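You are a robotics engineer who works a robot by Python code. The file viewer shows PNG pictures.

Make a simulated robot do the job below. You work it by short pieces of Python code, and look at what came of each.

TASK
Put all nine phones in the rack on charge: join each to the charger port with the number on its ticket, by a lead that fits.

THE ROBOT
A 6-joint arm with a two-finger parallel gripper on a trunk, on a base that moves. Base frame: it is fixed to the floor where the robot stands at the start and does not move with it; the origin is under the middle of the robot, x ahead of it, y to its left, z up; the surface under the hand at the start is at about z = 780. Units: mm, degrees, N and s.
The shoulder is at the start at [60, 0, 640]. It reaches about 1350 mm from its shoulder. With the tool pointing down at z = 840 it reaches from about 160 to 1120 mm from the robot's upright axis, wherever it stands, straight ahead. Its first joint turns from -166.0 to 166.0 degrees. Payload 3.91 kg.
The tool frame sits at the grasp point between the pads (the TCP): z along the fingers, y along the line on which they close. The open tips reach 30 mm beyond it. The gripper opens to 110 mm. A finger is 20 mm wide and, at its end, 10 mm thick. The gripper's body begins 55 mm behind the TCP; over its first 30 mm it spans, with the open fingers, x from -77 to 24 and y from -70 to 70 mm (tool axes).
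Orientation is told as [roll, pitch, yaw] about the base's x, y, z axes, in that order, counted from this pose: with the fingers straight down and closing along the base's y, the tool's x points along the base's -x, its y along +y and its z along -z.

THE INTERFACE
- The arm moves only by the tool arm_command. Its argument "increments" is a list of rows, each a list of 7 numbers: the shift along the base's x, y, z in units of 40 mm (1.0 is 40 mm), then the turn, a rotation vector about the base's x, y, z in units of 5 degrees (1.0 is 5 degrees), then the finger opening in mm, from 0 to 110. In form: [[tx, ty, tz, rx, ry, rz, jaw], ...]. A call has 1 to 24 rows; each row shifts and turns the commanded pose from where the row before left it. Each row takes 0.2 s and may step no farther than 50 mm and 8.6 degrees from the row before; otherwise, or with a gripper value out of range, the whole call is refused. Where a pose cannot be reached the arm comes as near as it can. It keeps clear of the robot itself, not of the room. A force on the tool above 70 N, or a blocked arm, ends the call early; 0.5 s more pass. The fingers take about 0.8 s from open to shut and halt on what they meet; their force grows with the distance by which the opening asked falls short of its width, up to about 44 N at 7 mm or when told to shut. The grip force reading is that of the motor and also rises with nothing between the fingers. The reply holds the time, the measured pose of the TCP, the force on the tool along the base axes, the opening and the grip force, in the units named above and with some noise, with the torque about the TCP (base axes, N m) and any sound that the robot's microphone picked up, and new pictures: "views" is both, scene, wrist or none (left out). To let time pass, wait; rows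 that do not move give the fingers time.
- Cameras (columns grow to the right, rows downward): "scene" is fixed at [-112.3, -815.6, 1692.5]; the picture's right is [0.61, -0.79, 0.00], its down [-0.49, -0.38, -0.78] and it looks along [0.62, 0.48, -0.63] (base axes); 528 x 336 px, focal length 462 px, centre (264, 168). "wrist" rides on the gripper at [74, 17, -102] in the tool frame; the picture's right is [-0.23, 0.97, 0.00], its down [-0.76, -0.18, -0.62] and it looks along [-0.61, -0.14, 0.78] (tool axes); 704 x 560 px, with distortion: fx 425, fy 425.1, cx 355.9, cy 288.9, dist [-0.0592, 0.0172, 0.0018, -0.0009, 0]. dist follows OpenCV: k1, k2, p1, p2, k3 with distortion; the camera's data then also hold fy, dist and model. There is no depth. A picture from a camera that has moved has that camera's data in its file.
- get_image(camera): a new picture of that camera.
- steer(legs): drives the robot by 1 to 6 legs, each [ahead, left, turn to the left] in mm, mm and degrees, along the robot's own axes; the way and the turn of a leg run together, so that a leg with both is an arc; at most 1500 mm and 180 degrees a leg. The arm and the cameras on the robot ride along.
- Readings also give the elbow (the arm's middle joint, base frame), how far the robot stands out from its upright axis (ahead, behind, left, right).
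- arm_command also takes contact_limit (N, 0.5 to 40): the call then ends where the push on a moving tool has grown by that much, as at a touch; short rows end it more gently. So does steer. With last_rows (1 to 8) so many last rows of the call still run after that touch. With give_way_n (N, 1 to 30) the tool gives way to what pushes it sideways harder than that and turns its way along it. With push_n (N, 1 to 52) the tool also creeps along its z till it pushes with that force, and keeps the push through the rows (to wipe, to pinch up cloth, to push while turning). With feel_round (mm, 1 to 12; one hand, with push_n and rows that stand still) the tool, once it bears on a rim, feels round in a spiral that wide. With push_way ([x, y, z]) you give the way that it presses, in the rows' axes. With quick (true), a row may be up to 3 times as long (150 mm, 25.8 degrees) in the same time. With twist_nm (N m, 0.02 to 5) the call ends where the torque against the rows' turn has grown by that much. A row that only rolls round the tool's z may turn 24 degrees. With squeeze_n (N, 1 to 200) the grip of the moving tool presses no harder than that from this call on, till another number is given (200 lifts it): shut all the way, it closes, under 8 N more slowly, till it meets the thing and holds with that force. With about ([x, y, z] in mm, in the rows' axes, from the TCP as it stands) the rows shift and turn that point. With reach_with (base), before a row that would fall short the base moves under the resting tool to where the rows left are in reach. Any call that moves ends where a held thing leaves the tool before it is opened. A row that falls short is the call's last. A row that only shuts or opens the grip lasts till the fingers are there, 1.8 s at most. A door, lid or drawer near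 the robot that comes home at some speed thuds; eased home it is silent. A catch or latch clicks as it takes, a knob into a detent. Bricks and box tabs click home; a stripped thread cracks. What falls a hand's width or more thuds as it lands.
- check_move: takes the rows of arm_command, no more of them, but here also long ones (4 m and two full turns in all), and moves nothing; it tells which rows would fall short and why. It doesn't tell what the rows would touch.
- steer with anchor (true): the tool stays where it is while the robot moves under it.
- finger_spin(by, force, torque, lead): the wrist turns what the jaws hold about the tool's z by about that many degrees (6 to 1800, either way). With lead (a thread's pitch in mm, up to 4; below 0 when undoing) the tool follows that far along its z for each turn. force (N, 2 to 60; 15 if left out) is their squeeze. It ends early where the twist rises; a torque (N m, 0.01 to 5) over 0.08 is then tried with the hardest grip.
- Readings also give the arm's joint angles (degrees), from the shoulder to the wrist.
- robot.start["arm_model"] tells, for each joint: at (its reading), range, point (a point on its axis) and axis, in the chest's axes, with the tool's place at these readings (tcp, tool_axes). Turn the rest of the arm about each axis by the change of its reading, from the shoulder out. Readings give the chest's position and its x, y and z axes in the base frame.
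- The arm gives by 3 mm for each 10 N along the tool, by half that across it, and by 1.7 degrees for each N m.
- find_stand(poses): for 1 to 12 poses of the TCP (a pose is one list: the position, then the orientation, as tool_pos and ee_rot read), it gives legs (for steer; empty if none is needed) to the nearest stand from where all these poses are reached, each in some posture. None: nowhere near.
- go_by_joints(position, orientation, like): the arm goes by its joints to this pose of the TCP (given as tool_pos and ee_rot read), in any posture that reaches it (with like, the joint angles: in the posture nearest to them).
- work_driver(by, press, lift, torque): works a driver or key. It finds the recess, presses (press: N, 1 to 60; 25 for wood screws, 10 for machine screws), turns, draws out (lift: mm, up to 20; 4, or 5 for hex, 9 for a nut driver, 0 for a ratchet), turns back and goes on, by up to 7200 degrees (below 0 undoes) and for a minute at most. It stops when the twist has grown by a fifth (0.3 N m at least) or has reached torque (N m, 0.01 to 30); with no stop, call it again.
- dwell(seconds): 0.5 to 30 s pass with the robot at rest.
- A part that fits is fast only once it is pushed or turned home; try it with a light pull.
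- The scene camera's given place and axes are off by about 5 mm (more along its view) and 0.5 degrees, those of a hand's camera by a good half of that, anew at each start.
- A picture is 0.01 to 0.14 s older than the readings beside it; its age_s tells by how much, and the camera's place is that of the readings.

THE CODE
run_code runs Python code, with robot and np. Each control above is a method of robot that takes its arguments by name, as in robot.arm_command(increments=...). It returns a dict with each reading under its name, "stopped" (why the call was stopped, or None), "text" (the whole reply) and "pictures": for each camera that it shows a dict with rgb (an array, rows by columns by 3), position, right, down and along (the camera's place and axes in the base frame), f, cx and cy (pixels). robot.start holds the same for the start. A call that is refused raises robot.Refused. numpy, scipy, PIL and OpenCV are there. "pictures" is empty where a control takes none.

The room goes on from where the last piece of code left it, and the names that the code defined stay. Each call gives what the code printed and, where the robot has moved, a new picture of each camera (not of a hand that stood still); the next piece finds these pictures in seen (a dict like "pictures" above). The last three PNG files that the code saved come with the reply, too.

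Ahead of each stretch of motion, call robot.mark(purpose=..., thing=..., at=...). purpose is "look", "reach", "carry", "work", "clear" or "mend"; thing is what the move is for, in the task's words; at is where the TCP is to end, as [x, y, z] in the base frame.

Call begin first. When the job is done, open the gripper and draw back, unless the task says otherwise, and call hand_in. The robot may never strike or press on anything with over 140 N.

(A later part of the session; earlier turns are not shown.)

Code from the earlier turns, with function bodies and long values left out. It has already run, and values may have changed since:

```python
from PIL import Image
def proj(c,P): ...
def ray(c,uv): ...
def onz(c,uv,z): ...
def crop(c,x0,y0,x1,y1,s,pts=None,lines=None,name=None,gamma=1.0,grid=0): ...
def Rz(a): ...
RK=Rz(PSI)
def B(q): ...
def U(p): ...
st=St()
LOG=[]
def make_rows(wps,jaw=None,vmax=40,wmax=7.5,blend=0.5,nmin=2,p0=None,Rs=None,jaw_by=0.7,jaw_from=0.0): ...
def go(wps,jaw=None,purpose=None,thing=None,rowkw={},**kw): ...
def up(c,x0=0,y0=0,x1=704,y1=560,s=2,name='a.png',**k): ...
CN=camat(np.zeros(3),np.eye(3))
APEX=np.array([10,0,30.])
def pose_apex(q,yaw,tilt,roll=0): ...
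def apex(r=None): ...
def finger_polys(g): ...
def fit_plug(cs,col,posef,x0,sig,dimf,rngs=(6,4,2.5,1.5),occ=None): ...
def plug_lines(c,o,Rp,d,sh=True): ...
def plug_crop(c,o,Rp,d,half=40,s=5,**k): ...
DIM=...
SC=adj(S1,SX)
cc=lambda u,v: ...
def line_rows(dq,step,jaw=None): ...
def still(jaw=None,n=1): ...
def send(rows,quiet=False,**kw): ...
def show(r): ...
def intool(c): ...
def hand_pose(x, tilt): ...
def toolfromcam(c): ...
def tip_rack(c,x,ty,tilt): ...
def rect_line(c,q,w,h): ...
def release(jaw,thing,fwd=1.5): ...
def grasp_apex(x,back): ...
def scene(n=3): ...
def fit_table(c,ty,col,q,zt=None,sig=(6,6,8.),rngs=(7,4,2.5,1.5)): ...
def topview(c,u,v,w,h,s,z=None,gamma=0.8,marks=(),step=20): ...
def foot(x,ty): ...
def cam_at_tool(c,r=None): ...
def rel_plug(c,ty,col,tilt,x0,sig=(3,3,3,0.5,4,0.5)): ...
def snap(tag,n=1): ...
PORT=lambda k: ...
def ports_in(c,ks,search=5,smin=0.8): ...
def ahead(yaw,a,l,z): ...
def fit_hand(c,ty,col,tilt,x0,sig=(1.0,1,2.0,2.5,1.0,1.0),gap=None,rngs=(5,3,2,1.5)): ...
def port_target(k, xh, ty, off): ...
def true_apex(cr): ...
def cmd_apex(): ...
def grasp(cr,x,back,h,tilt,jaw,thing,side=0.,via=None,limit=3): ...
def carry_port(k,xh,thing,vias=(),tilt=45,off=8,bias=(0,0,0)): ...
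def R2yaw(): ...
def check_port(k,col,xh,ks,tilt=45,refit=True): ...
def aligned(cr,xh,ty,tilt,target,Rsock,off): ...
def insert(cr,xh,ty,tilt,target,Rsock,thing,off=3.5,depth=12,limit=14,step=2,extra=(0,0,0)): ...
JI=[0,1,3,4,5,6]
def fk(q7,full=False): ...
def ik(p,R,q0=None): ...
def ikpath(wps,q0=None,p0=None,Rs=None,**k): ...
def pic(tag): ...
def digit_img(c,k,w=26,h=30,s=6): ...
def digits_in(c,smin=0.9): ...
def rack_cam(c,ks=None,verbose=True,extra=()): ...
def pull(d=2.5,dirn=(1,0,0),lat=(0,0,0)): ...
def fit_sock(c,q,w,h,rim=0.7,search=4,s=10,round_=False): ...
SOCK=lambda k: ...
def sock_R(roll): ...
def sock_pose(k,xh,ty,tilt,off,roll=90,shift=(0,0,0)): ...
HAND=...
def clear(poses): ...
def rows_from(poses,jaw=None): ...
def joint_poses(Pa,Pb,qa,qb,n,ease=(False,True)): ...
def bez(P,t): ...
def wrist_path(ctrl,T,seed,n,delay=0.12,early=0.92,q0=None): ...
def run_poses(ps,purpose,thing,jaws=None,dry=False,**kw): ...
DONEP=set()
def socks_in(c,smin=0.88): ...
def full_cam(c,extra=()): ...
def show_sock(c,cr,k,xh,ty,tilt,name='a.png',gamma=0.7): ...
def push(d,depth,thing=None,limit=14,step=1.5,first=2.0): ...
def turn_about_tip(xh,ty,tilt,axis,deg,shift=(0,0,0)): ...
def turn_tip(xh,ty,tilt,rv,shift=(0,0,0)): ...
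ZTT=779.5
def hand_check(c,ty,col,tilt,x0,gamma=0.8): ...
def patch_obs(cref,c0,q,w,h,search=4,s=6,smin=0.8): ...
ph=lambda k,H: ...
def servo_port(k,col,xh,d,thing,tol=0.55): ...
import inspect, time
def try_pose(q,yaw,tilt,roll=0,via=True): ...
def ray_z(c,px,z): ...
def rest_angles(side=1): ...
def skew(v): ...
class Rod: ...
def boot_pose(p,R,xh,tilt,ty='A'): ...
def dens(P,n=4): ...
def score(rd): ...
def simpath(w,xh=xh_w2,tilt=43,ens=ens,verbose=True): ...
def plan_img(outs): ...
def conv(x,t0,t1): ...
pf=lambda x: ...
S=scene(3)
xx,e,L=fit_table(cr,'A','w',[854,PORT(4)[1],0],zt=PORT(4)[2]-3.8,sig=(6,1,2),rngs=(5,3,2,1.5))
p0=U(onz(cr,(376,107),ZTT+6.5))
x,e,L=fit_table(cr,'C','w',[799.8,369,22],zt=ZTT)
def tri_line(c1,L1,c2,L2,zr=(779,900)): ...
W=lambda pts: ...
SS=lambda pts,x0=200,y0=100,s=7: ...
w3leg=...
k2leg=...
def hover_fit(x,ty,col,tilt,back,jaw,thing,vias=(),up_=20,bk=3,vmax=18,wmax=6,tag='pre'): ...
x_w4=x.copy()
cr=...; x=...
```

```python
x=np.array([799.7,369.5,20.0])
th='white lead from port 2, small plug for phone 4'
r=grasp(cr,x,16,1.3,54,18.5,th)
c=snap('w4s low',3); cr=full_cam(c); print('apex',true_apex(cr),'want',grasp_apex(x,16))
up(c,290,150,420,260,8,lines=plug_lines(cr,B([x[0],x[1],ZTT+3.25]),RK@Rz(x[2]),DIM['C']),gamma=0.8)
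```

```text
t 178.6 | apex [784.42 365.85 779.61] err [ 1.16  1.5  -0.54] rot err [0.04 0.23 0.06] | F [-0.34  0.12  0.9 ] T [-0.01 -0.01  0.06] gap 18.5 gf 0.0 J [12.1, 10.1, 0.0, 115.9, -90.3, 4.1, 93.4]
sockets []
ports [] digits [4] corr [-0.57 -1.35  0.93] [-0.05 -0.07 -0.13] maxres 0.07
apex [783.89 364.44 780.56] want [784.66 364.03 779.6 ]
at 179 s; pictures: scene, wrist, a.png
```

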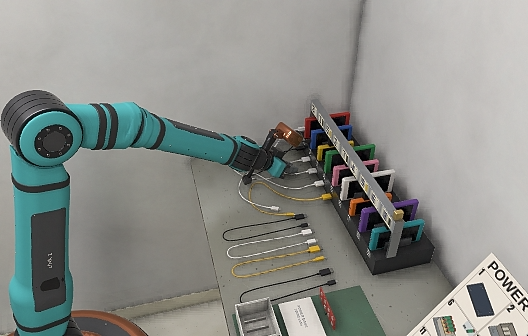

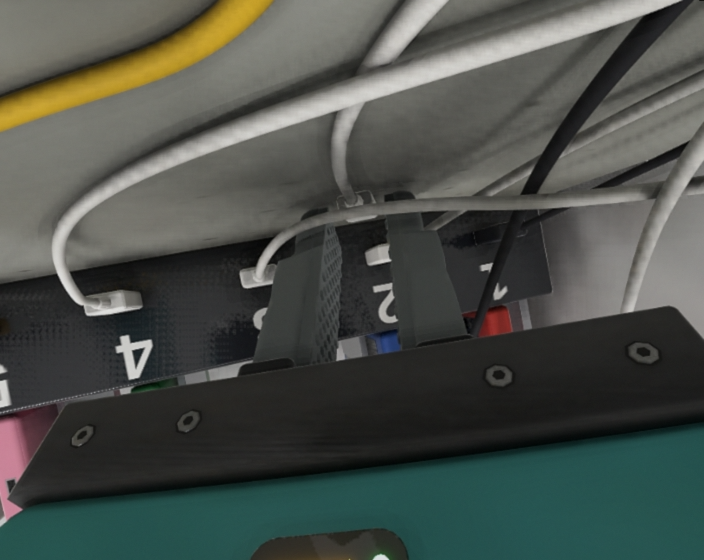

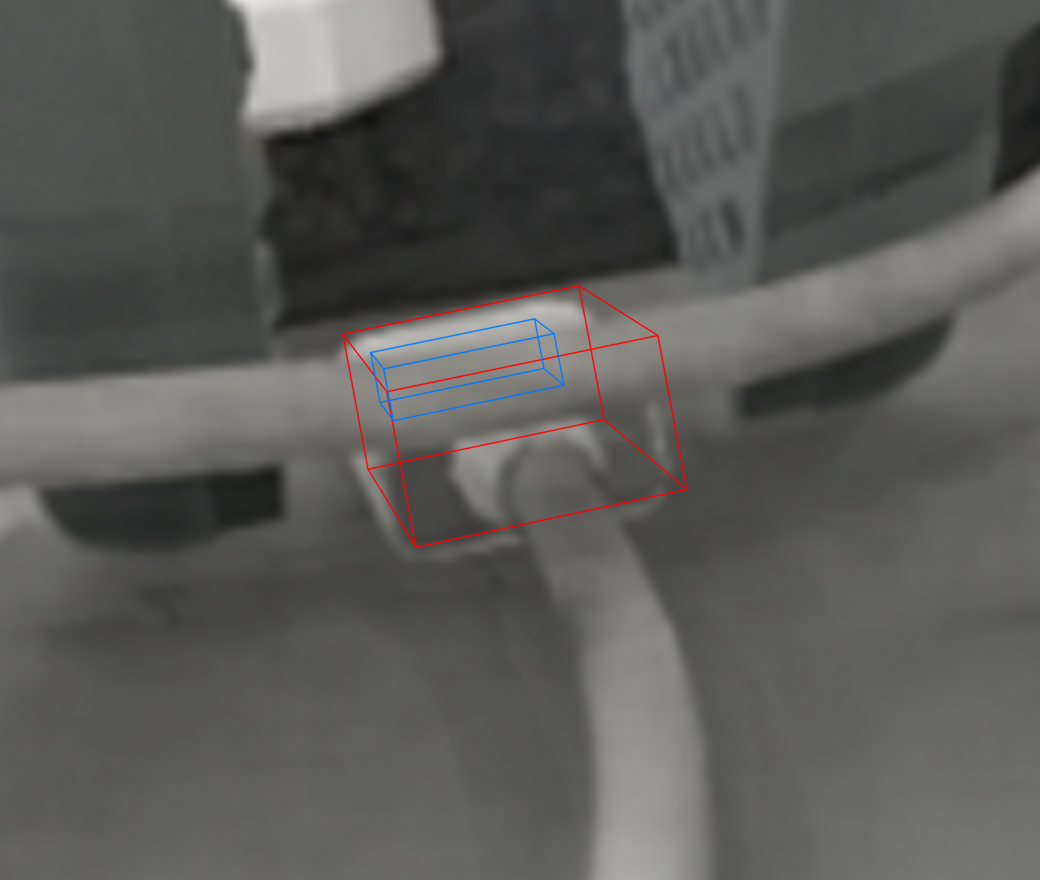

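```python
r=send(still(0,2))
c=snap('w4s grip',4); xh=np.array([16.7,0,2.2,0,0,0.])
o1=crop(c,315,170,395,240,9,lines=plug_lines(CN,*hand_pose(xh,54),DIM['C']),gamma=0.8); Image.fromarray(np.hstack([o1,crop(c,315,170,395,240,9,gamma=0.8,grid=10)])).save('a.png')
T=sock_pose(4,xh,'C',54,24)
ps=wrist_path([[790,360,830],[790,310,880]],T,[30,12,0,120,-42,-51,120],16)
q=None
for p,R in ps:
    q=ik(p,R,q); print(U(p+R@APEX).round(),q[JI].round(),{k:round(U(p+v@R.T)[:,2].min()) for k,v in HAND.items()})
run_poses(ps,'carry',th,dry=True)
```

```text
t 179.3 | apex [784.19 364.64 782.31] err [0.92 0.32 2.16] rot err [ 0.04  0.23 -0.04] | F [ 0.59 -1.44  0.5 ] T [-0.03 -0.02  0.  ] gap 10.7 gf 43.4 J [12.0, 10.1, 0.0, 115.8, -89.0, 4.1, 92.2]
    mean force: [0.11, -0.21, 0.1]
from [ 11.96  10.55 115.85 -93.82   4.25  96.93] to [ 28.65  10.16 123.03 -36.83 -49.55 115.92]
[784. 364. 785.] [ 12.  10. 116. -94.   4.  97.] {'body': 823, 'brown': 901, 'cam': 786, 'block': 865, 'fing': 785, 'wrist': 852}
[785. 362. 792.] [ 12.  10. 116. -94.   4.  97.] {'body': 830, 'brown': 908, 'cam': 791, 'block': 872, 'fing': 792, 'wrist': 858}
[786. 360. 800.] [ 12.   9. 115. -93.   4.  97.] {'body': 836, 'brown': 915, 'cam': 798, 'block': 879, 'fing': 800, 'wrist': 864}
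[787. 357. 809.] [ 14.   9. 115. -90.   1.  98.] {'body': 840, 'brown': 920, 'cam': 807, 'block': 886, 'fing': 807, 'wrist': 872}
[788. 352. 819.] [ 15.   8. 115. -85.  -4. 100.] {'body': 842, 'brown': 923, 'cam': 818, 'block': 892, 'fing': 814, 'wrist': 879}
[789. 346. 829.] [ 17.   8. 115. -80.  -9. 102.] {'body': 843, 'brown': 923, 'cam': 829, 'block': 896, 'fing': 822, 'wrist': 882}
[790. 339. 839.] [ 19.   8. 116. -74. -15. 104.] {'body': 841, 'brown': 918, 'cam': 840, 'block': 897, 'fing': 828, 'wrist': 883}
[791. 330. 848.] [ 22.   7. 117. -67. -21. 106.] {'body': 839, 'brown': 908, 'cam': 850, 'block': 894, 'fing': 834, 'wrist': 879}
[793. 321. 856.] [ 24.   8. 118. -60. -27. 108.] {'body': 835, 'brown': 895, 'cam': 859, 'block': 889, 'fing': 840, 'wrist': 872}
[795. 312. 863.] [ 25.   8. 119. -54. -34. 110.] {'body': 832, 'brown': 881, 'cam': 867, 'block': 883, 'fing': 845, 'wrist': 863}
[797. 302. 868.] [ 26.   9. 121. -48. -39. 112.] {'body': 829, 'brown': 867, 'cam': 872, 'block': 875, 'fing': 849, 'wrist': 852}
[799. 293. 871.] [ 27.   9. 122. -43. -43. 114.] {'body': 826, 'brown': 855, 'cam': 874, 'block': 869, 'fing': 852, 'wrist': 840}
[801. 285. 874.] [ 27.  10. 123. -39. -47. 115.] {'body': 824, 'brown': 846, 'cam': 876, 'block': 863, 'fing': 854, 'wrist': 831}
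[803. 278. 874.] [ 28.  10. 123. -37. -50. 116.] {'body': 822, 'brown': 838, 'cam': 876, 'block': 858, 'fing': 854, 'wrist': 824}
[805. 272. 875.] [ 28.  10. 123. -37. -50. 116.] {'body': 822, 'brown': 838, 'cam': 876, 'block': 858, 'fing': 854, 'wrist': 824}
[807. 268. 874.] [ 29.  10. 123. -37. -50. 116.] {'body': 822, 'brown': 838, 'cam': 876, 'block': 858, 'fing': 854, 'wrist': 824}
max step 13.231705105710738 10.969288861565401 16
max u, max v, min z: {'body': (760, 396, 822), 'brown': (823, 400, 838), 'cam': (672, 346, 786), 'block': (768, 365, 858), 'fing': (819, 386, 785), 'wrist': (711, 363, 824)}
every row is in reach
at 179 s; pictures: scene, wrist, a.png
```

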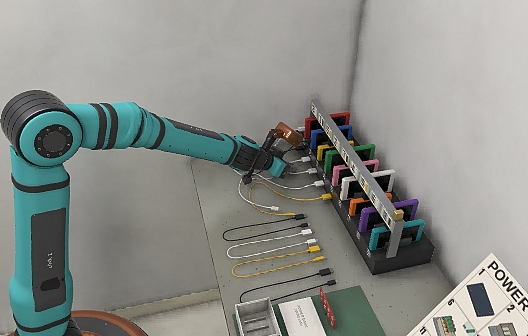

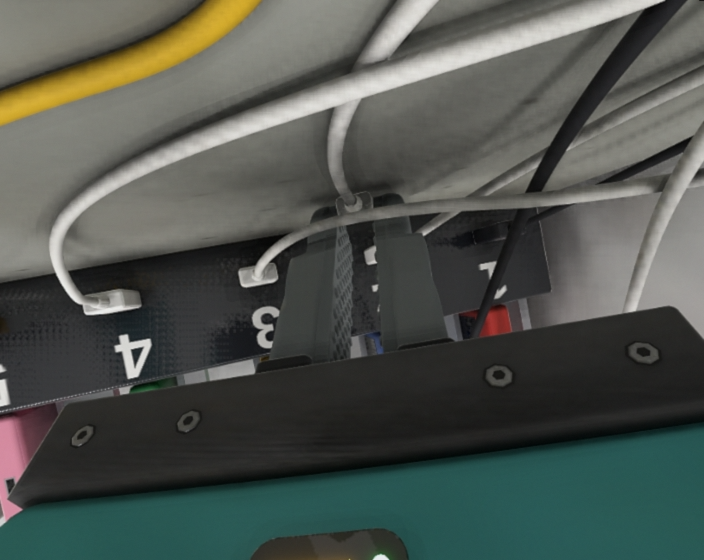

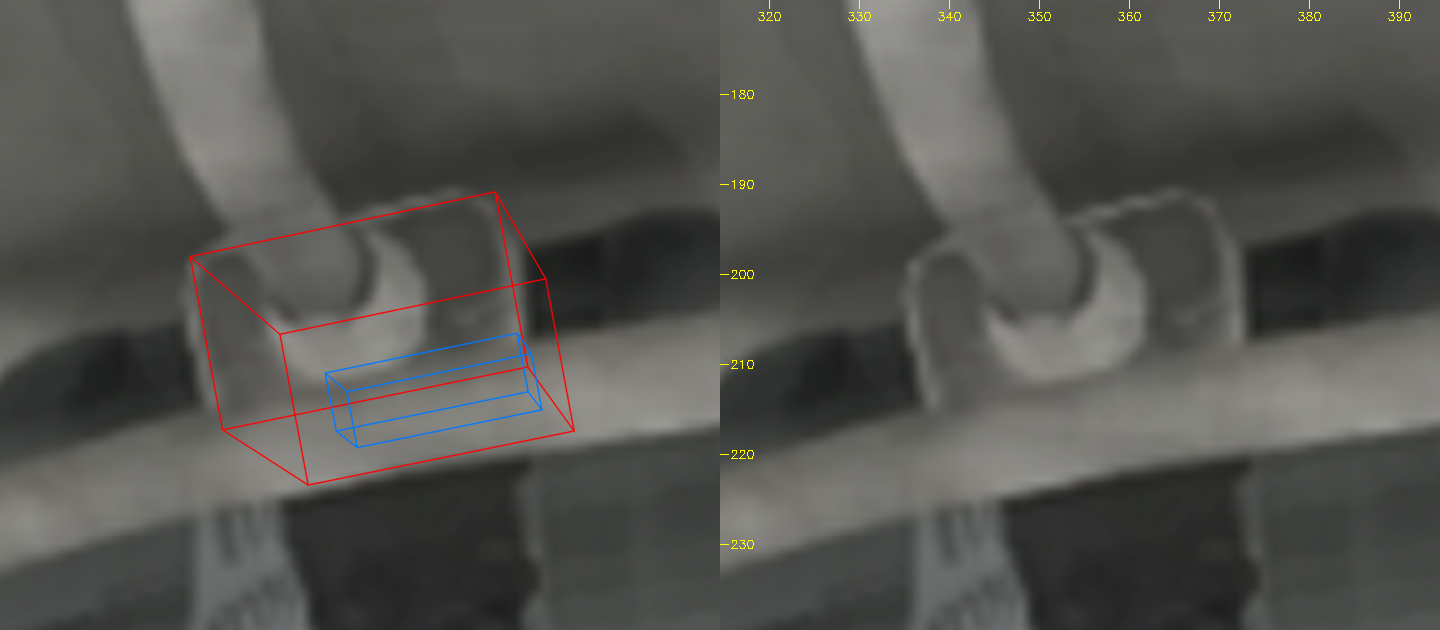

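```python
ps=wrist_path([[792,360,830],[795,310,880]],T,[30,12,0,120,-42,-51,120],22)
A=np.array(rows_from(ps)); print(np.linalg.norm(A[:,3:6],axis=1).max()*5)
r=run_poses(ps,'carry',th)
c=snap('P4 pre',4); cr=full_cam(c)
xh,e,E=fit_hand(c,'C','w',54,xh,sig=(0.3,0.6,1,2,0.7,0.7),rngs=(3,2,1.5,1.5)); print(xh,e)
show_sock(c,cr,4,xh,'C',54)
S=scene(3); crop(S,200,100,360,260,7,name='s3.png');
```

```text
from [ 11.96  10.55 115.85 -93.82   4.25  96.93] to [ 28.65  10.16 123.03 -36.83 -49.55 115.92]
8.01396750043761
max step 9.672383701711684 8.01396750043761 22
max u, max v, min z: {'body': (762, 396, 822), 'brown': (826, 400, 838), 'cam': (672, 346, 784), 'block': (770, 366, 858), 'fing': (819, 387, 784), 'wrist': (714, 363, 824)}
every row is in reach
t 184.2 | apex [808.09 267.34 874.85] err [ 1.22 -0.41  0.8 ] rot err [-0.06  0.08  0.3 ] | F [ 0.22 -0.46  0.6 ] T [ 0.01 -0.03  0.02] gap 10.7 gf 44.5 J [28.9, 9.8, 0.0, 123.1, -37.5, -49.6, 116.4]
sockets [3]
ports [] digits [4] corr [-0.74  0.59 -0.8 ] [0.02 0.06 0.06] maxres 0.1
[16.65 -0.45  2.4   2.22  0.13 -0.26] (0.19, 23)
to go [23.72 -0.11  0.56] axis [ 1.   -0.04 -0.  ]
at 184 s; pictures: scene, wrist, a.png, s3.png
```

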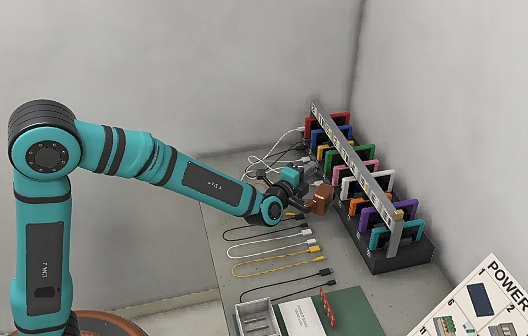

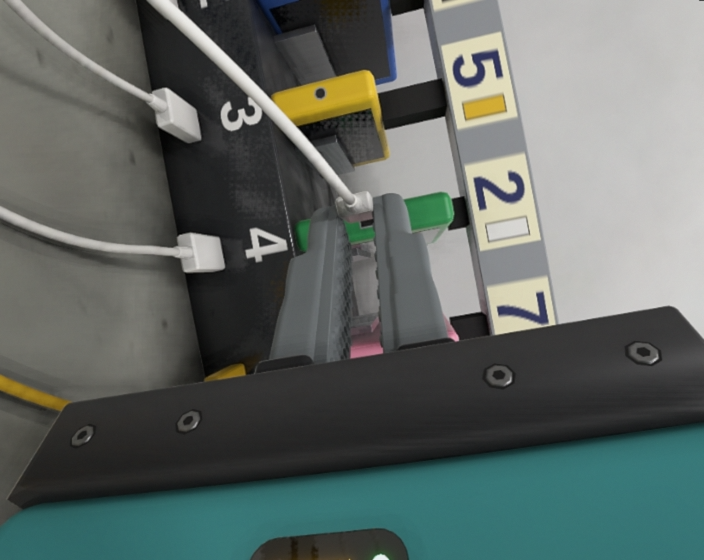

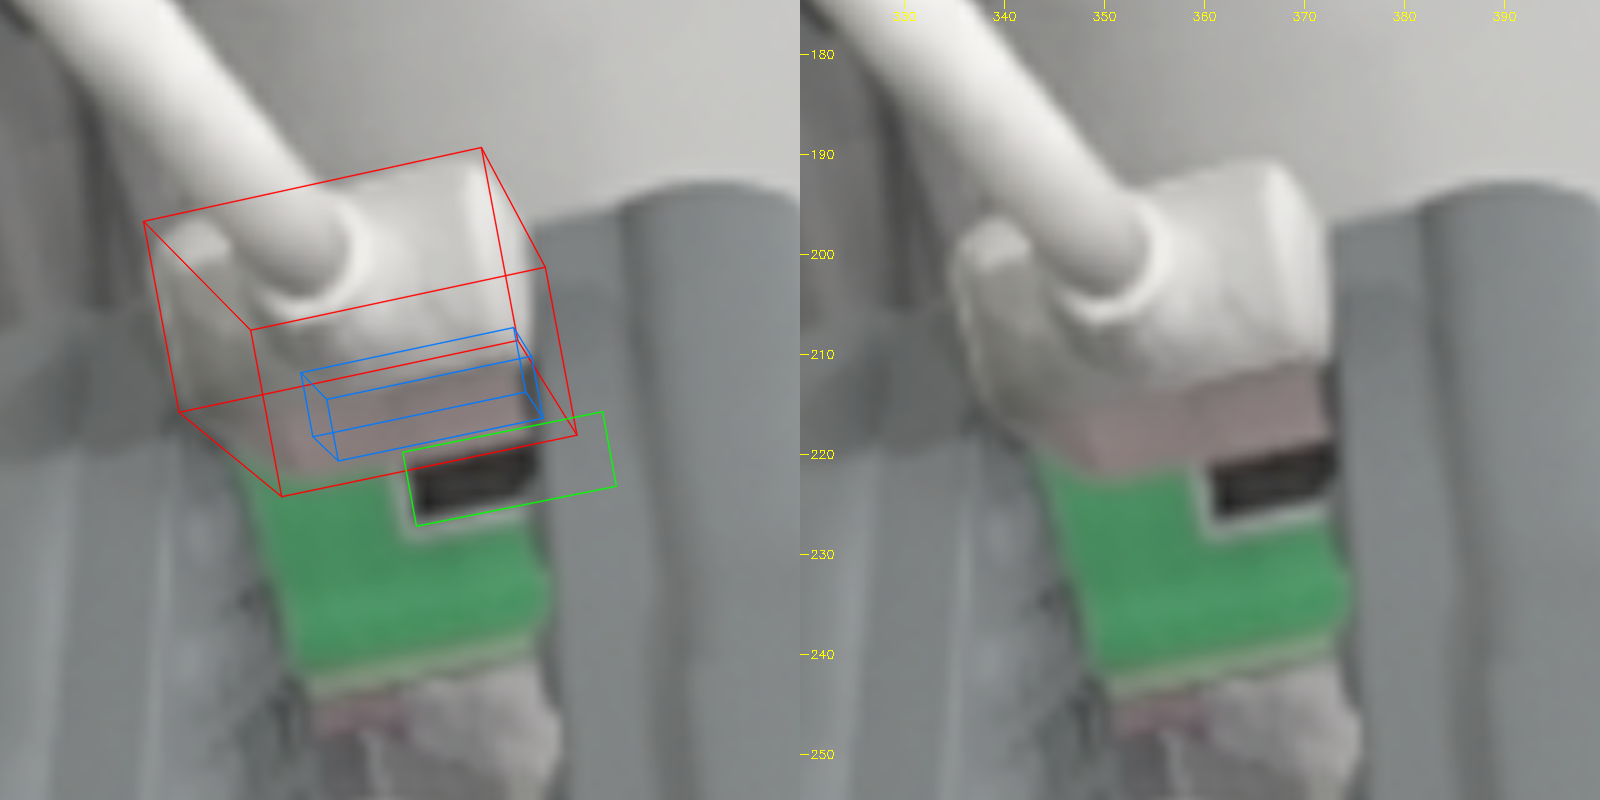

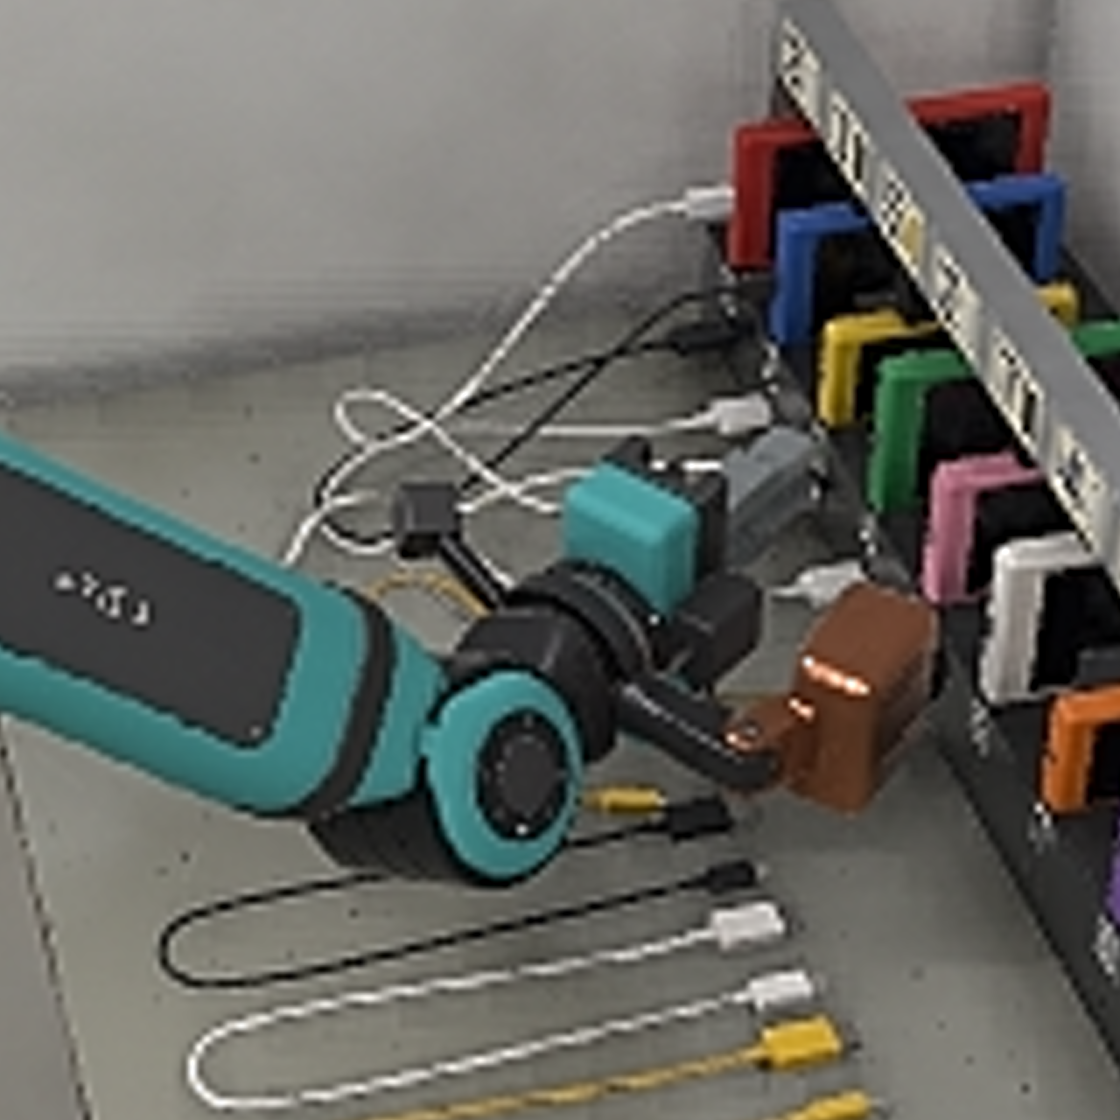

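```python
xh=np.array([16.7,-0.15,2.3,0.7,0,0.])
T=aligned(cr,xh,'C',54,SOCK(4),sock_R(90),5.5)
r=go([T],purpose='work',thing='small white plug into phone 4',rowkw=dict(vmax=6,wmax=2),contact_limit=6)
c=snap('P4 near',4); cr=full_cam(c)
show_sock(c,cr,4,xh,'C',54)
cp=pic('P1 near'); Image.fromarray(np.hstack([crop(cp,320,175,400,255,10,gamma=0.7,grid=10),crop(c,320,175,400,255,10,gamma=0.7,grid=10)])).save('cmp.png')
```

```text
t 185.6 | apex [825.64 265.92 874.74] err [ 0.53 -1.12  0.53] rot err [-0.18  0.24  0.1 ] | F [ 1.14  0.49 -0.4 ] T [ 0.01 -0.01  0.02] gap 10.7 gf 44.3 J [29.3, 11.2, 0.0, 120.9, -39.2, -49.5, 117.8]
sockets [3]
ports [] digits [4] corr [-0.45  1.42  0.36] [0.1  0.   0.05] maxres 0.06
to go [ 5.81 -0.   -0.8 ] axis [ 1. -0. -0.]
at 186 s; pictures: scene, wrist, a.png, cmp.png
```

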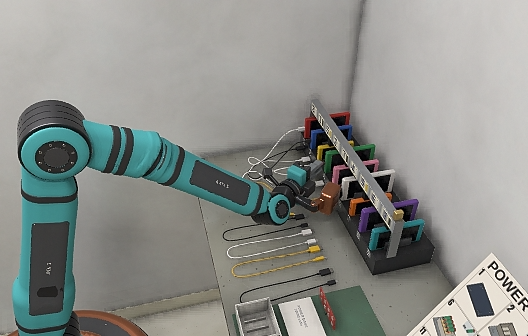

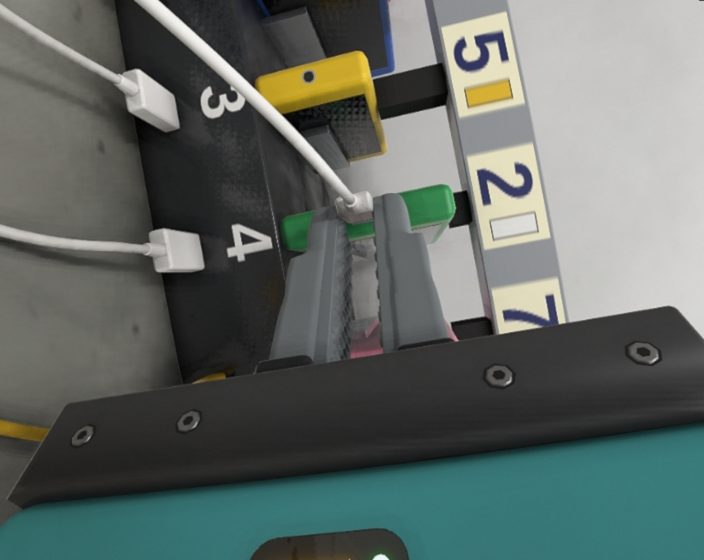

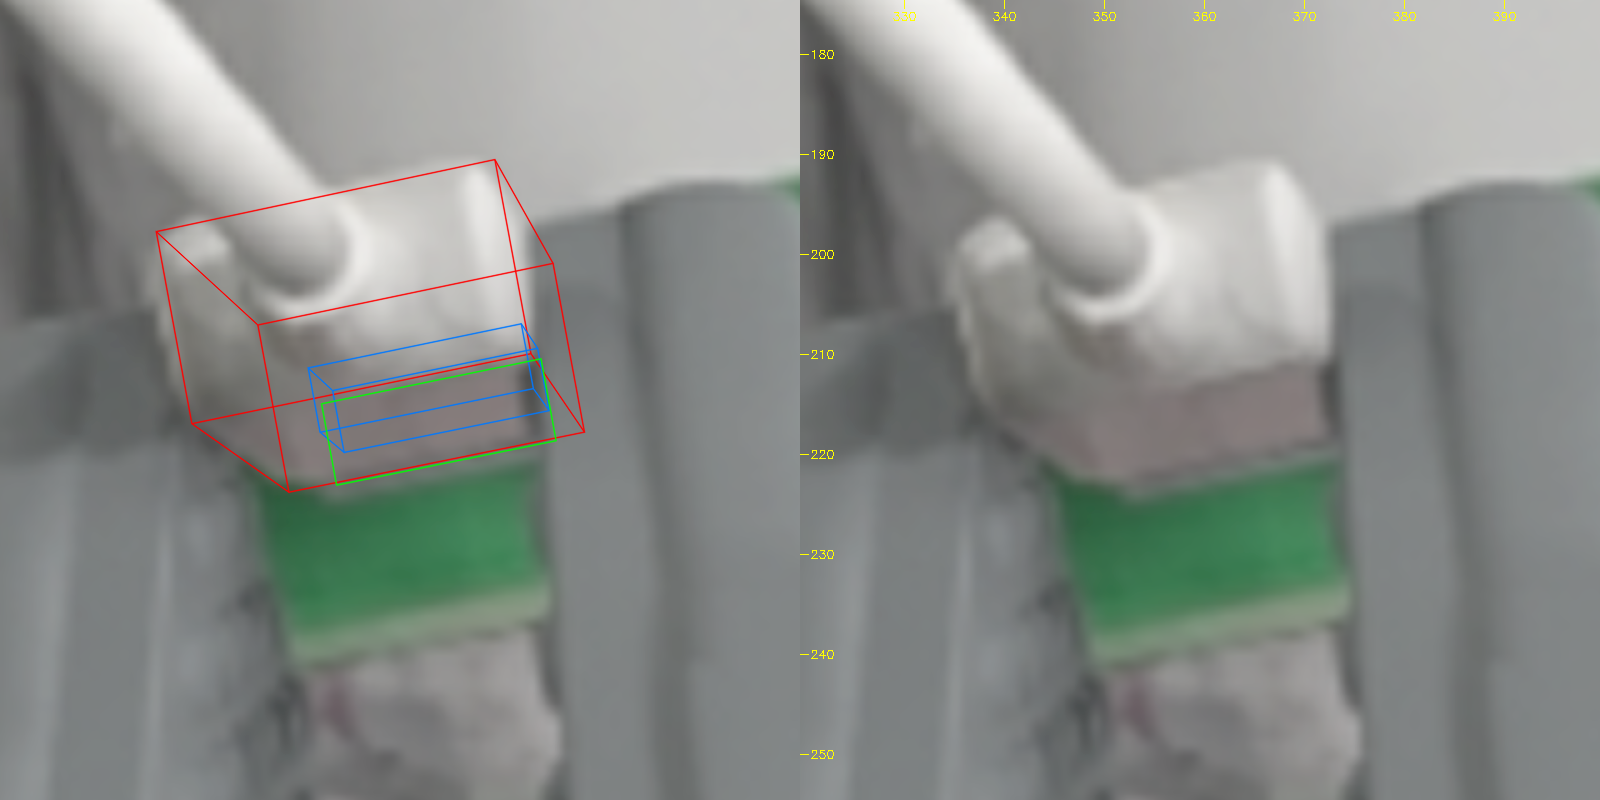

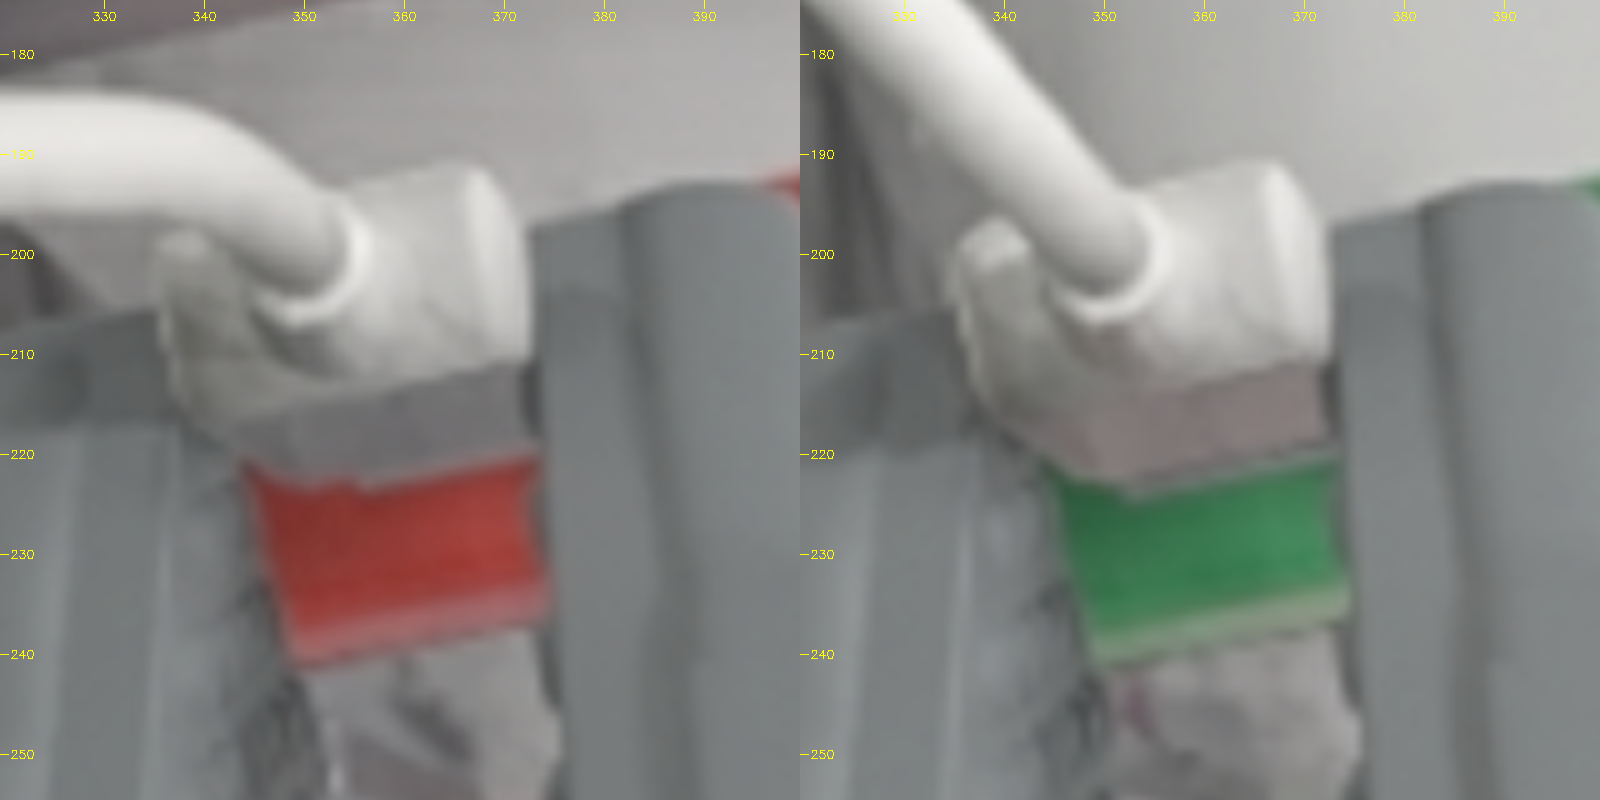

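```python
ok=push(np.array([5.8,0,-0.95]),13,'small white plug into phone 4',limit=15,step=1.6,first=2.5)
c=snap('P4 push',3); cr=full_cam(c); print(ok,'to go',SOCK(4)-tip_rack(cr,xh,'C',54)[0])
if ok:
    robot.mark(purpose='work',thing='light pull on the plug in phone 4',at=[float(a) for a in st.p]); print(pull())
```

```text
t 188.2 | apex [834.8  266.17 874.23] err [-0.   -0.92  0.58] rot err [ 0.32 -0.26  0.4 ] | F [1.08 0.57 3.3 ] T [ 0.07 -0.13  0.01] gap 10.7 gf 43.9 J [29.6, 12.2, 0.0, 120.0, -39.4, -50.1, 118.1]
    stopped in row 10: the force on the tool changed by as much as was asked; the commanded pose now lies on the row's line, as far along as the tool got
moved [ 9.16  0.25 -0.52]
sockets [3]
ports [] digits [4] corr [-0.71  0.89 -0.06] [0.08 0.03 0.04] maxres 0.08
False to go [-3.11  0.17 -0.03]
at 188 s; pictures: scene, wrist
```

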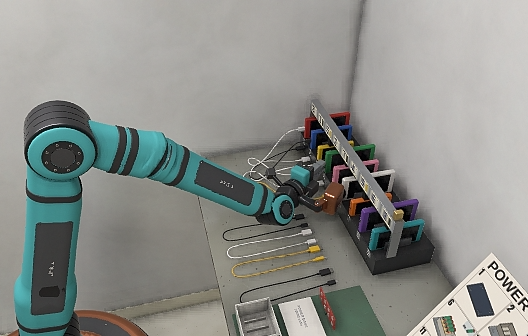

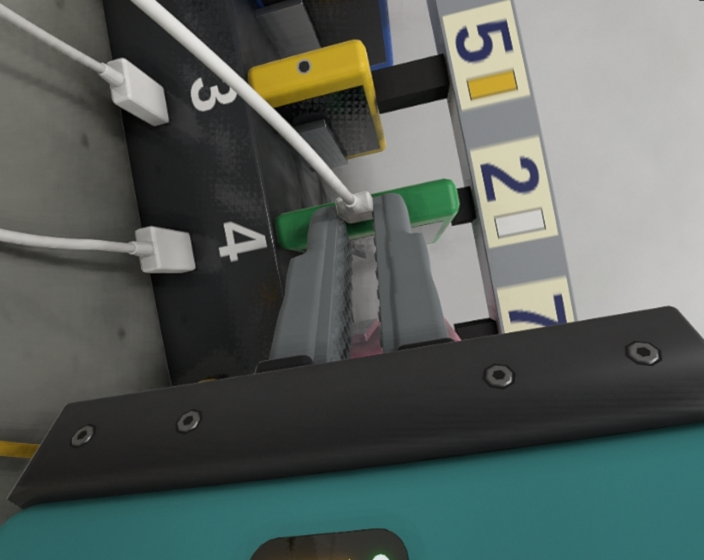

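```python
cp=pic('P1 push'); crp=full_cam(cp); print('P1 apex',true_apex(crp),'now',true_apex(cr)); 
for nm,k_ in (('P1',crp),('now',cr)):
    p,R=toolfromcam(k_); print(nm,{k:U(p+v@R.T)[:,0].max().round(1) for k,v in HAND.items()})
x2,e,E=fit_hand(c,'C','w',54,xh,sig=(1,0.6,1,2,0.7,0.7),rngs=(2,1.5,1.5)); print(x2,e)
Image.fromarray(np.hstack([crop(cp,320,175,400,255,10,gamma=0.7,grid=10),crop(c,320,175,400,255,10,gamma=0.7,grid=10)])).save('cmp.png')
S=scene(4); crop(S,290,160,370,230,12,name='s4.png');
print([ (l[1],l[2]['text'][-330:]) for l in LOG if 'snap' in l[2]['text']][-3])
```

```text
sockets []
ports [] digits [] corr [0. 0. 0.] [0. 0. 0.] maxres 0.0
P1 apex [839.36 452.99 875.32] now [834.07 267.06 874.2 ]
P1 {'body': np.float64(792.1), 'brown': np.float64(853.0), 'cam': np.float64(704.5), 'block': np.float64(802.3), 'fing': np.float64(851.5), 'wrist': np.float64(745.1)}
now {'body': np.float64(786.6), 'brown': np.float64(847.5), 'cam': np.float64(699.2), 'block': np.float64(796.8), 'fing': np.float64(846.1), 'wrist': np.float64(739.7)}
[16.25 -0.41  2.41  2.09  0.18  0.06] (0.16, 23)
({'contact_limit': 15}, "4, -0.3]\nstands out: [943.0, 305.0, 305.0, 305.0]\nchest position: [63.0, -0.2, 639.7]\nchest axes: [[1.0, -0.0005, -0.004], [0.0005, 1.0, 0.0005], [0.004, -0.0006, 1.0]]\nheard: snap\nstopped in row 14: the force on the tool changed by as much as was asked; the commanded pose now lies on the row's line, as far along as the tool got")
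at 188 s; pictures: cmp.png, s4.png
```

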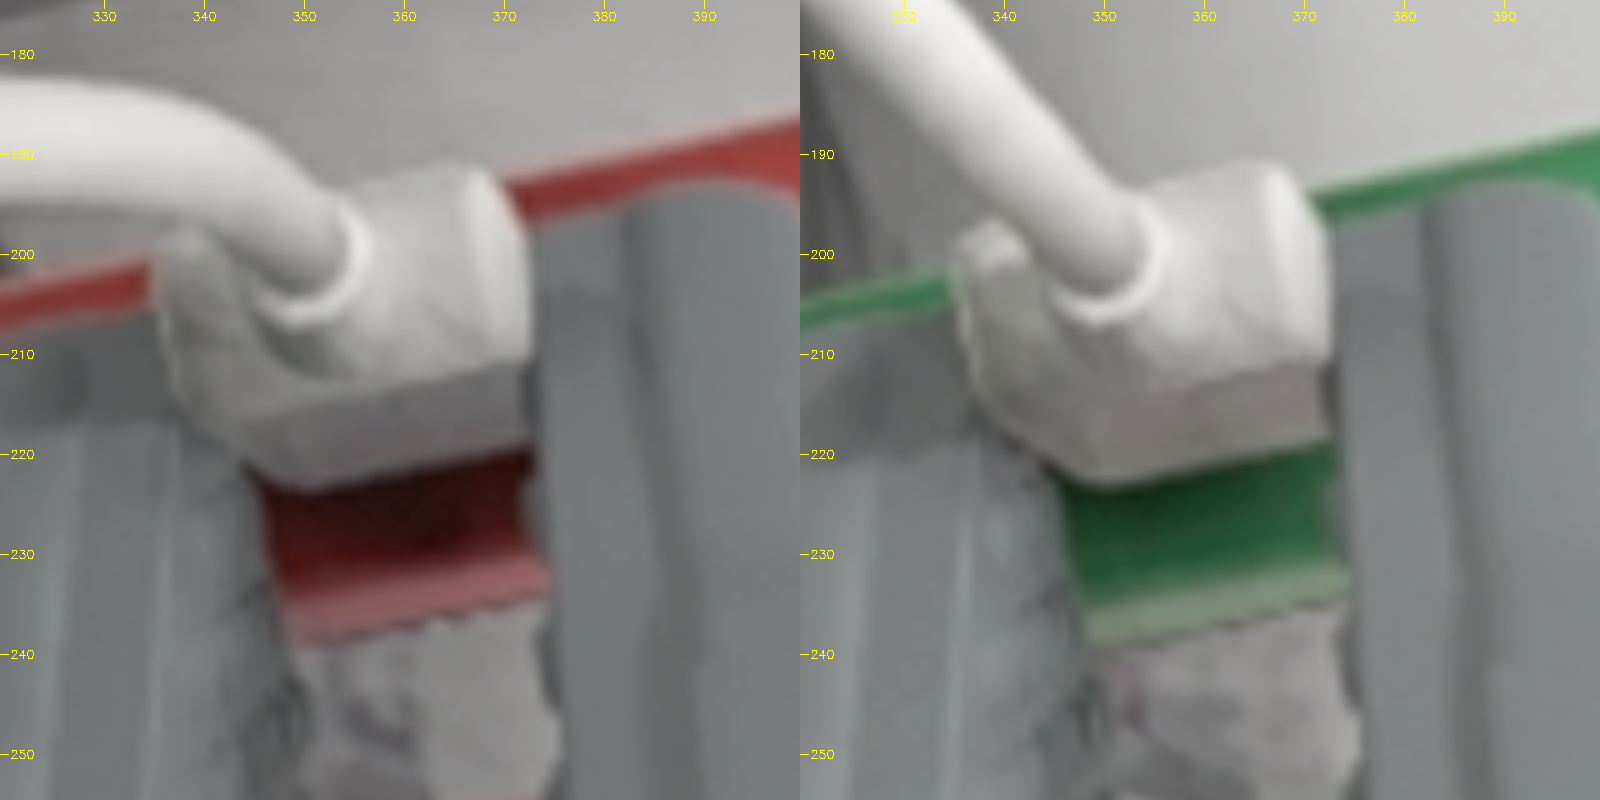

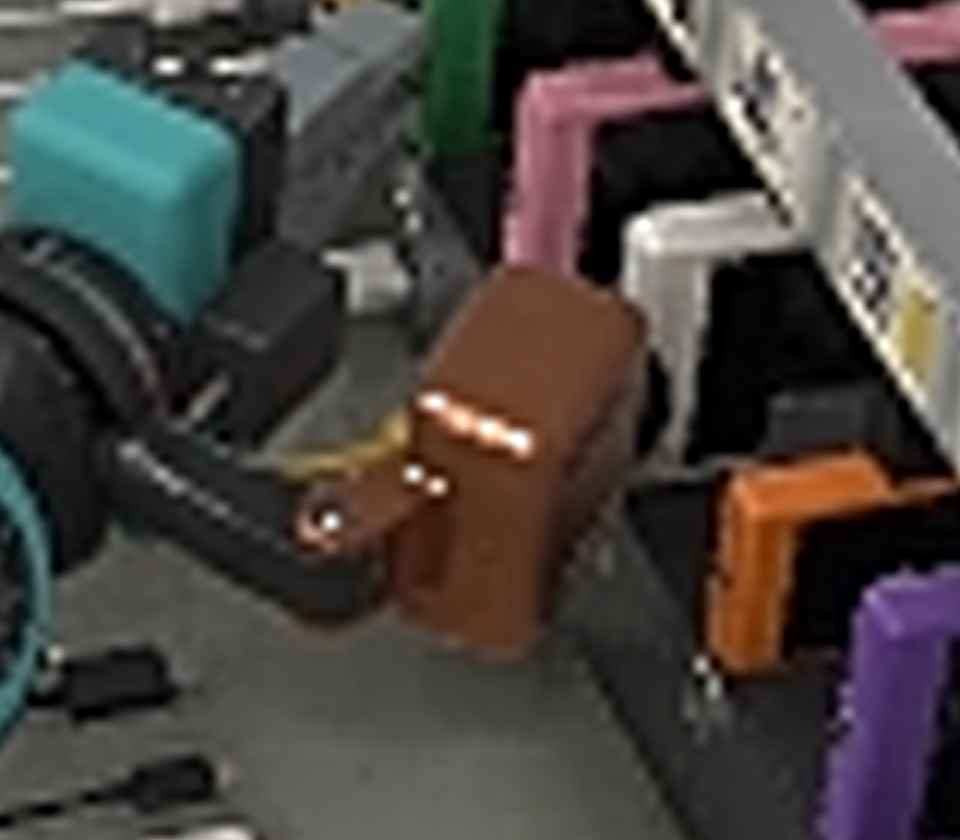

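```python
a0=apex(); robot.mark(purpose='work',thing='press the small white plug home in phone 4',at=[float(a) for a in st.p+B([4,0,0.6])])
r=send(line_rows([2,0,0.9],1.2)+line_rows([11,0,0],1.3),contact_limit=24); print(apex()-a0); ok='snap' in r['text']
c=snap('P4 push2',3); cr=full_cam(c); print(ok,'to go',SOCK(4)-tip_rack(cr,xh,'C',54)[0])
if ok:
    robot.mark(purpose='work',thing='light pull on the plug in phone 4',at=[float(a) for a in st.p]); print(pull())
```

```text
t 191.1 | apex [838.2 266.3 874.2] err [-0.   -0.82 -0.42] rot err [ 0.46 -0.28  0.5 ] | F [-4.38 -0.69  2.9 ] T [ 0.07 -0.12  0.09] gap 10.7 gf 43.7 J [29.6, 12.6, 0.0, 119.6, -39.5, -50.4, 118.2]
    heard: snap | stopped in row 11: the force on the tool changed by as much as was asked; the commanded pose now lies on the row's line, as far along as the tool got
[ 3.39  0.13 -0.03]
sockets [3]
ports [] digits [4] corr [-0.37  0.71  0.05] [0.1  0.02 0.01] maxres 0.08
True to go [-6.85  0.2  -0.12]
t 191.7 | apex [838.18 266.46 874.37] err [ 2.26 -0.18  0.15] rot err [ 0.14 -0.02 -0.  ] | F [1.87 2.17 1.1 ] T [-0.   -0.01  0.  ] gap 10.7 gf 44.5 J [29.5, 12.3, 0.0, 119.7, -39.0, -49.6, 117.8]
    mean force: [1.89, 0.99, 0.96]
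pull moved [-0.02  0.16  0.17]
True
at 192 s; pictures: scene, wrist
```

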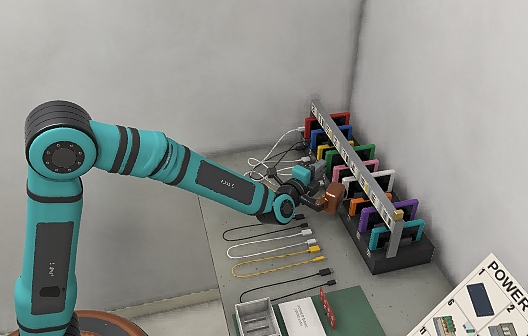

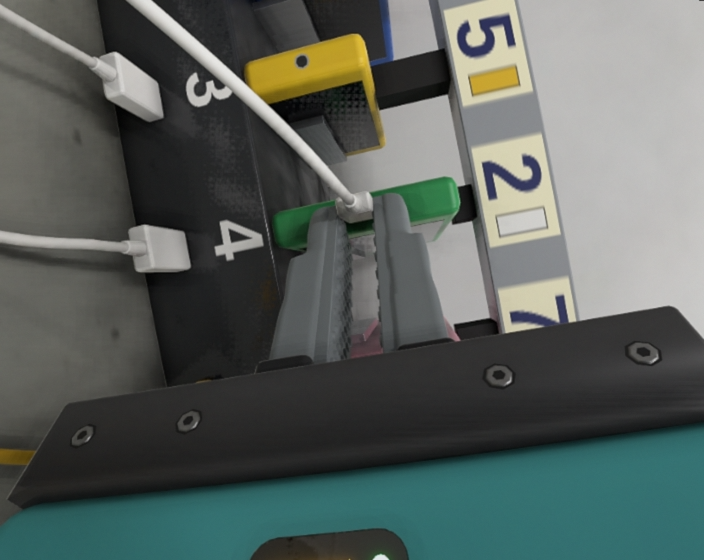

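```python
DONEP.add(4)
def run_poses(ps,purpose,thing,jaws=None,dry=False,**kw):
    rows=rows_from(ps)
    if jaws is not None:
        for r_,j in zip(rows,jaws): r_[6]=float(j)
    A=np.array(rows); ms=np.linalg.norm(A[:,:3],axis=1).max()*40; mr=np.linalg.norm(A[:,3:6],axis=1).max()*5; print('max step %.1f %.1f'%(ms,mr),len(rows)); clear(ps)
    t=robot.check_move(increments=rows[:24])['text']
    if 'every row' not in t or ms>49 or mr>8.55: raise RuntimeError('not run: '+t)
    if dry: return None
    robot.mark(purpose=purpose,thing=thing,at=[float(a) for a in ps[-1][0]])
    return send(rows,**kw)
def path_table(ps,q=None):
    for p,R in ps:
        q=ik(p,R,q); print(U(p+R@APEX).round(),q[JI].round(),{k:round(U(p+v@R.T)[:,2].min()) for k,v in HAND.items()})
def let_go_phone(thing,jaw=20):
    robot.mark(purpose='clear',thing=thing,at=[float(a) for a in st.p])
    return send(line_rows([1.5,0,0],3)+still(jaw,1),quiet=True)
print(U(onz(pic('w4s high'),(0,0),780)) if 0 else '')
Sx=SC
for px in SS([(608,799),(660,800),(668,822),(728,812),(500,752),(553,762)]): print(U(onz(Sx,px,ZTT+4)[0]).round(1))
let_go_phone('small white plug in phone 4')
q=cmd_apex(); T=pose_apex([718,180,815],-12,45); print(ik(*T,np.array([20,5,0,115,-50,25,60.]))[JI])
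ps=wrist_path([q+[-30,-24,0],[745,200,875]],T,[20,5,0,115,-50,25,60],21,delay=0.15)
path_table(ps); run_poses(ps,'reach','yellow barrel plug for phone 3',dry=True)
```

```text
[712.1 177.  783.5]
[732.4 171.  783.5]
[731.5 158.1 783.5]
[756.8 157.2 783.5]
[677.3 215.  783.5]
[696.8 203.6 783.5]
[ 18.22   0.56 120.6  -51.34  27.79  70.89]
from [ 29.4   12.73 119.48 -39.04 -49.44 117.82] to [ 18.22   0.56 120.6  -51.34  27.79  70.89]
[835. 265. 874.] [ 30.  12. 120. -39. -49. 118.] {'body': 822, 'brown': 838, 'cam': 876, 'block': 858, 'fing': 854, 'wrist': 824}
[832. 262. 874.] [ 30.  12. 120. -39. -49. 118.] {'body': 822, 'brown': 838, 'cam': 877, 'block': 858, 'fing': 854, 'wrist': 825}
[828. 259. 874.] [ 30.  12. 121. -39. -49. 118.] {'body': 822, 'brown': 838, 'cam': 877, 'block': 858, 'fing': 854, 'wrist': 825}
[823. 256. 874.] [ 30.  11. 121. -39. -49. 118.] {'body': 822, 'brown': 838, 'cam': 877, 'block': 858, 'fing': 854, 'wrist': 825}
[818. 252. 874.] [ 30.  10. 122. -39. -47. 116.] {'body': 825, 'brown': 844, 'cam': 878, 'block': 862, 'fing': 854, 'wrist': 831}
[811. 247. 873.] [ 30.   9. 122. -40. -43. 114.] {'body': 828, 'brown': 853, 'cam': 879, 'block': 868, 'fing': 854, 'wrist': 840}
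[804. 242. 873.] [ 30.   7. 123. -41. -38. 111.] {'body': 832, 'brown': 864, 'cam': 879, 'block': 876, 'fing': 853, 'wrist': 852}
[797. 236. 872.] [ 29.   5. 123. -42. -32. 107.] {'body': 837, 'brown': 877, 'cam': 879, 'block': 884, 'fing': 853, 'wrist': 865}
[789. 231. 870.] [ 28.   4. 123. -43. -26. 103.] {'body': 843, 'brown': 891, 'cam': 878, 'block': 893, 'fing': 853, 'wrist': 876}
[781. 225. 868.] [ 27.   2. 123. -44. -19.  99.] {'body': 849, 'brown': 906, 'cam': 877, 'block': 902, 'fing': 852, 'wrist': 887}
[772. 219. 866.] [ 26.   1. 122. -45. -11.  95.] {'body': 856, 'brown': 920, 'cam': 875, 'block': 910, 'fing': 851, 'wrist': 898}
[764. 213. 862.] [ 25.   0. 122. -46.  -4.  90.] {'body': 862, 'brown': 932, 'cam': 872, 'block': 917, 'fing': 850, 'wrist': 908}
[756. 208. 858.] [ 23.  -0. 121. -47.   3.  86.] {'body': 868, 'brown': 941, 'cam': 869, 'block': 922, 'fing': 848, 'wrist': 914}
[749. 202. 854.] [ 22.  -1. 121. -48.   9.  82.] {'body': 873, 'brown': 948, 'cam': 866, 'block': 924, 'fing': 846, 'wrist': 919}
[742. 198. 848.] [ 21.  -1. 120. -49.  15.  79.] {'body': 877, 'brown': 951, 'cam': 863, 'block': 925, 'fing': 843, 'wrist': 922}
[736. 193. 843.] [ 20.  -0. 120. -50.  20.  76.] {'body': 878, 'brown': 951, 'cam': 860, 'block': 923, 'fing': 839, 'wrist': 923}
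[731. 189. 837.] [ 19.   0. 120. -51.  24.  73.] {'body': 879, 'brown': 949, 'cam': 856, 'block': 921, 'fing': 835, 'wrist': 921}
[727. 186. 830.] [ 18.   0. 119. -51.  27.  71.] {'body': 877, 'brown': 946, 'cam': 852, 'block': 917, 'fing': 830, 'wrist': 918}
[723. 184. 825.] [ 18.   1. 120. -51.  28.  71.] {'body': 874, 'brown': 941, 'cam': 848, 'block': 912, 'fing': 825, 'wrist': 914}
[720. 182. 819.] [ 18.   1. 120. -51.  28.  71.] {'body': 869, 'brown': 936, 'cam': 844, 'block': 907, 'fing': 819, 'wrist': 909}
[718. 180. 815.] [ 18.   1. 121. -51.  28.  71.] {'body': 865, 'brown': 932, 'cam': 840, 'block': 903, 'fing': 815, 'wrist': 906}
max step 9.3 8.3 21
max u, max v, min z: {'body': (787, 255, 822), 'brown': (847, 225, 838), 'cam': (700, 263, 840), 'block': (797, 213, 858), 'fing': (847, 265, 815), 'wrist': (740, 266, 824)}
at 193 s; pictures: scene, wrist
```

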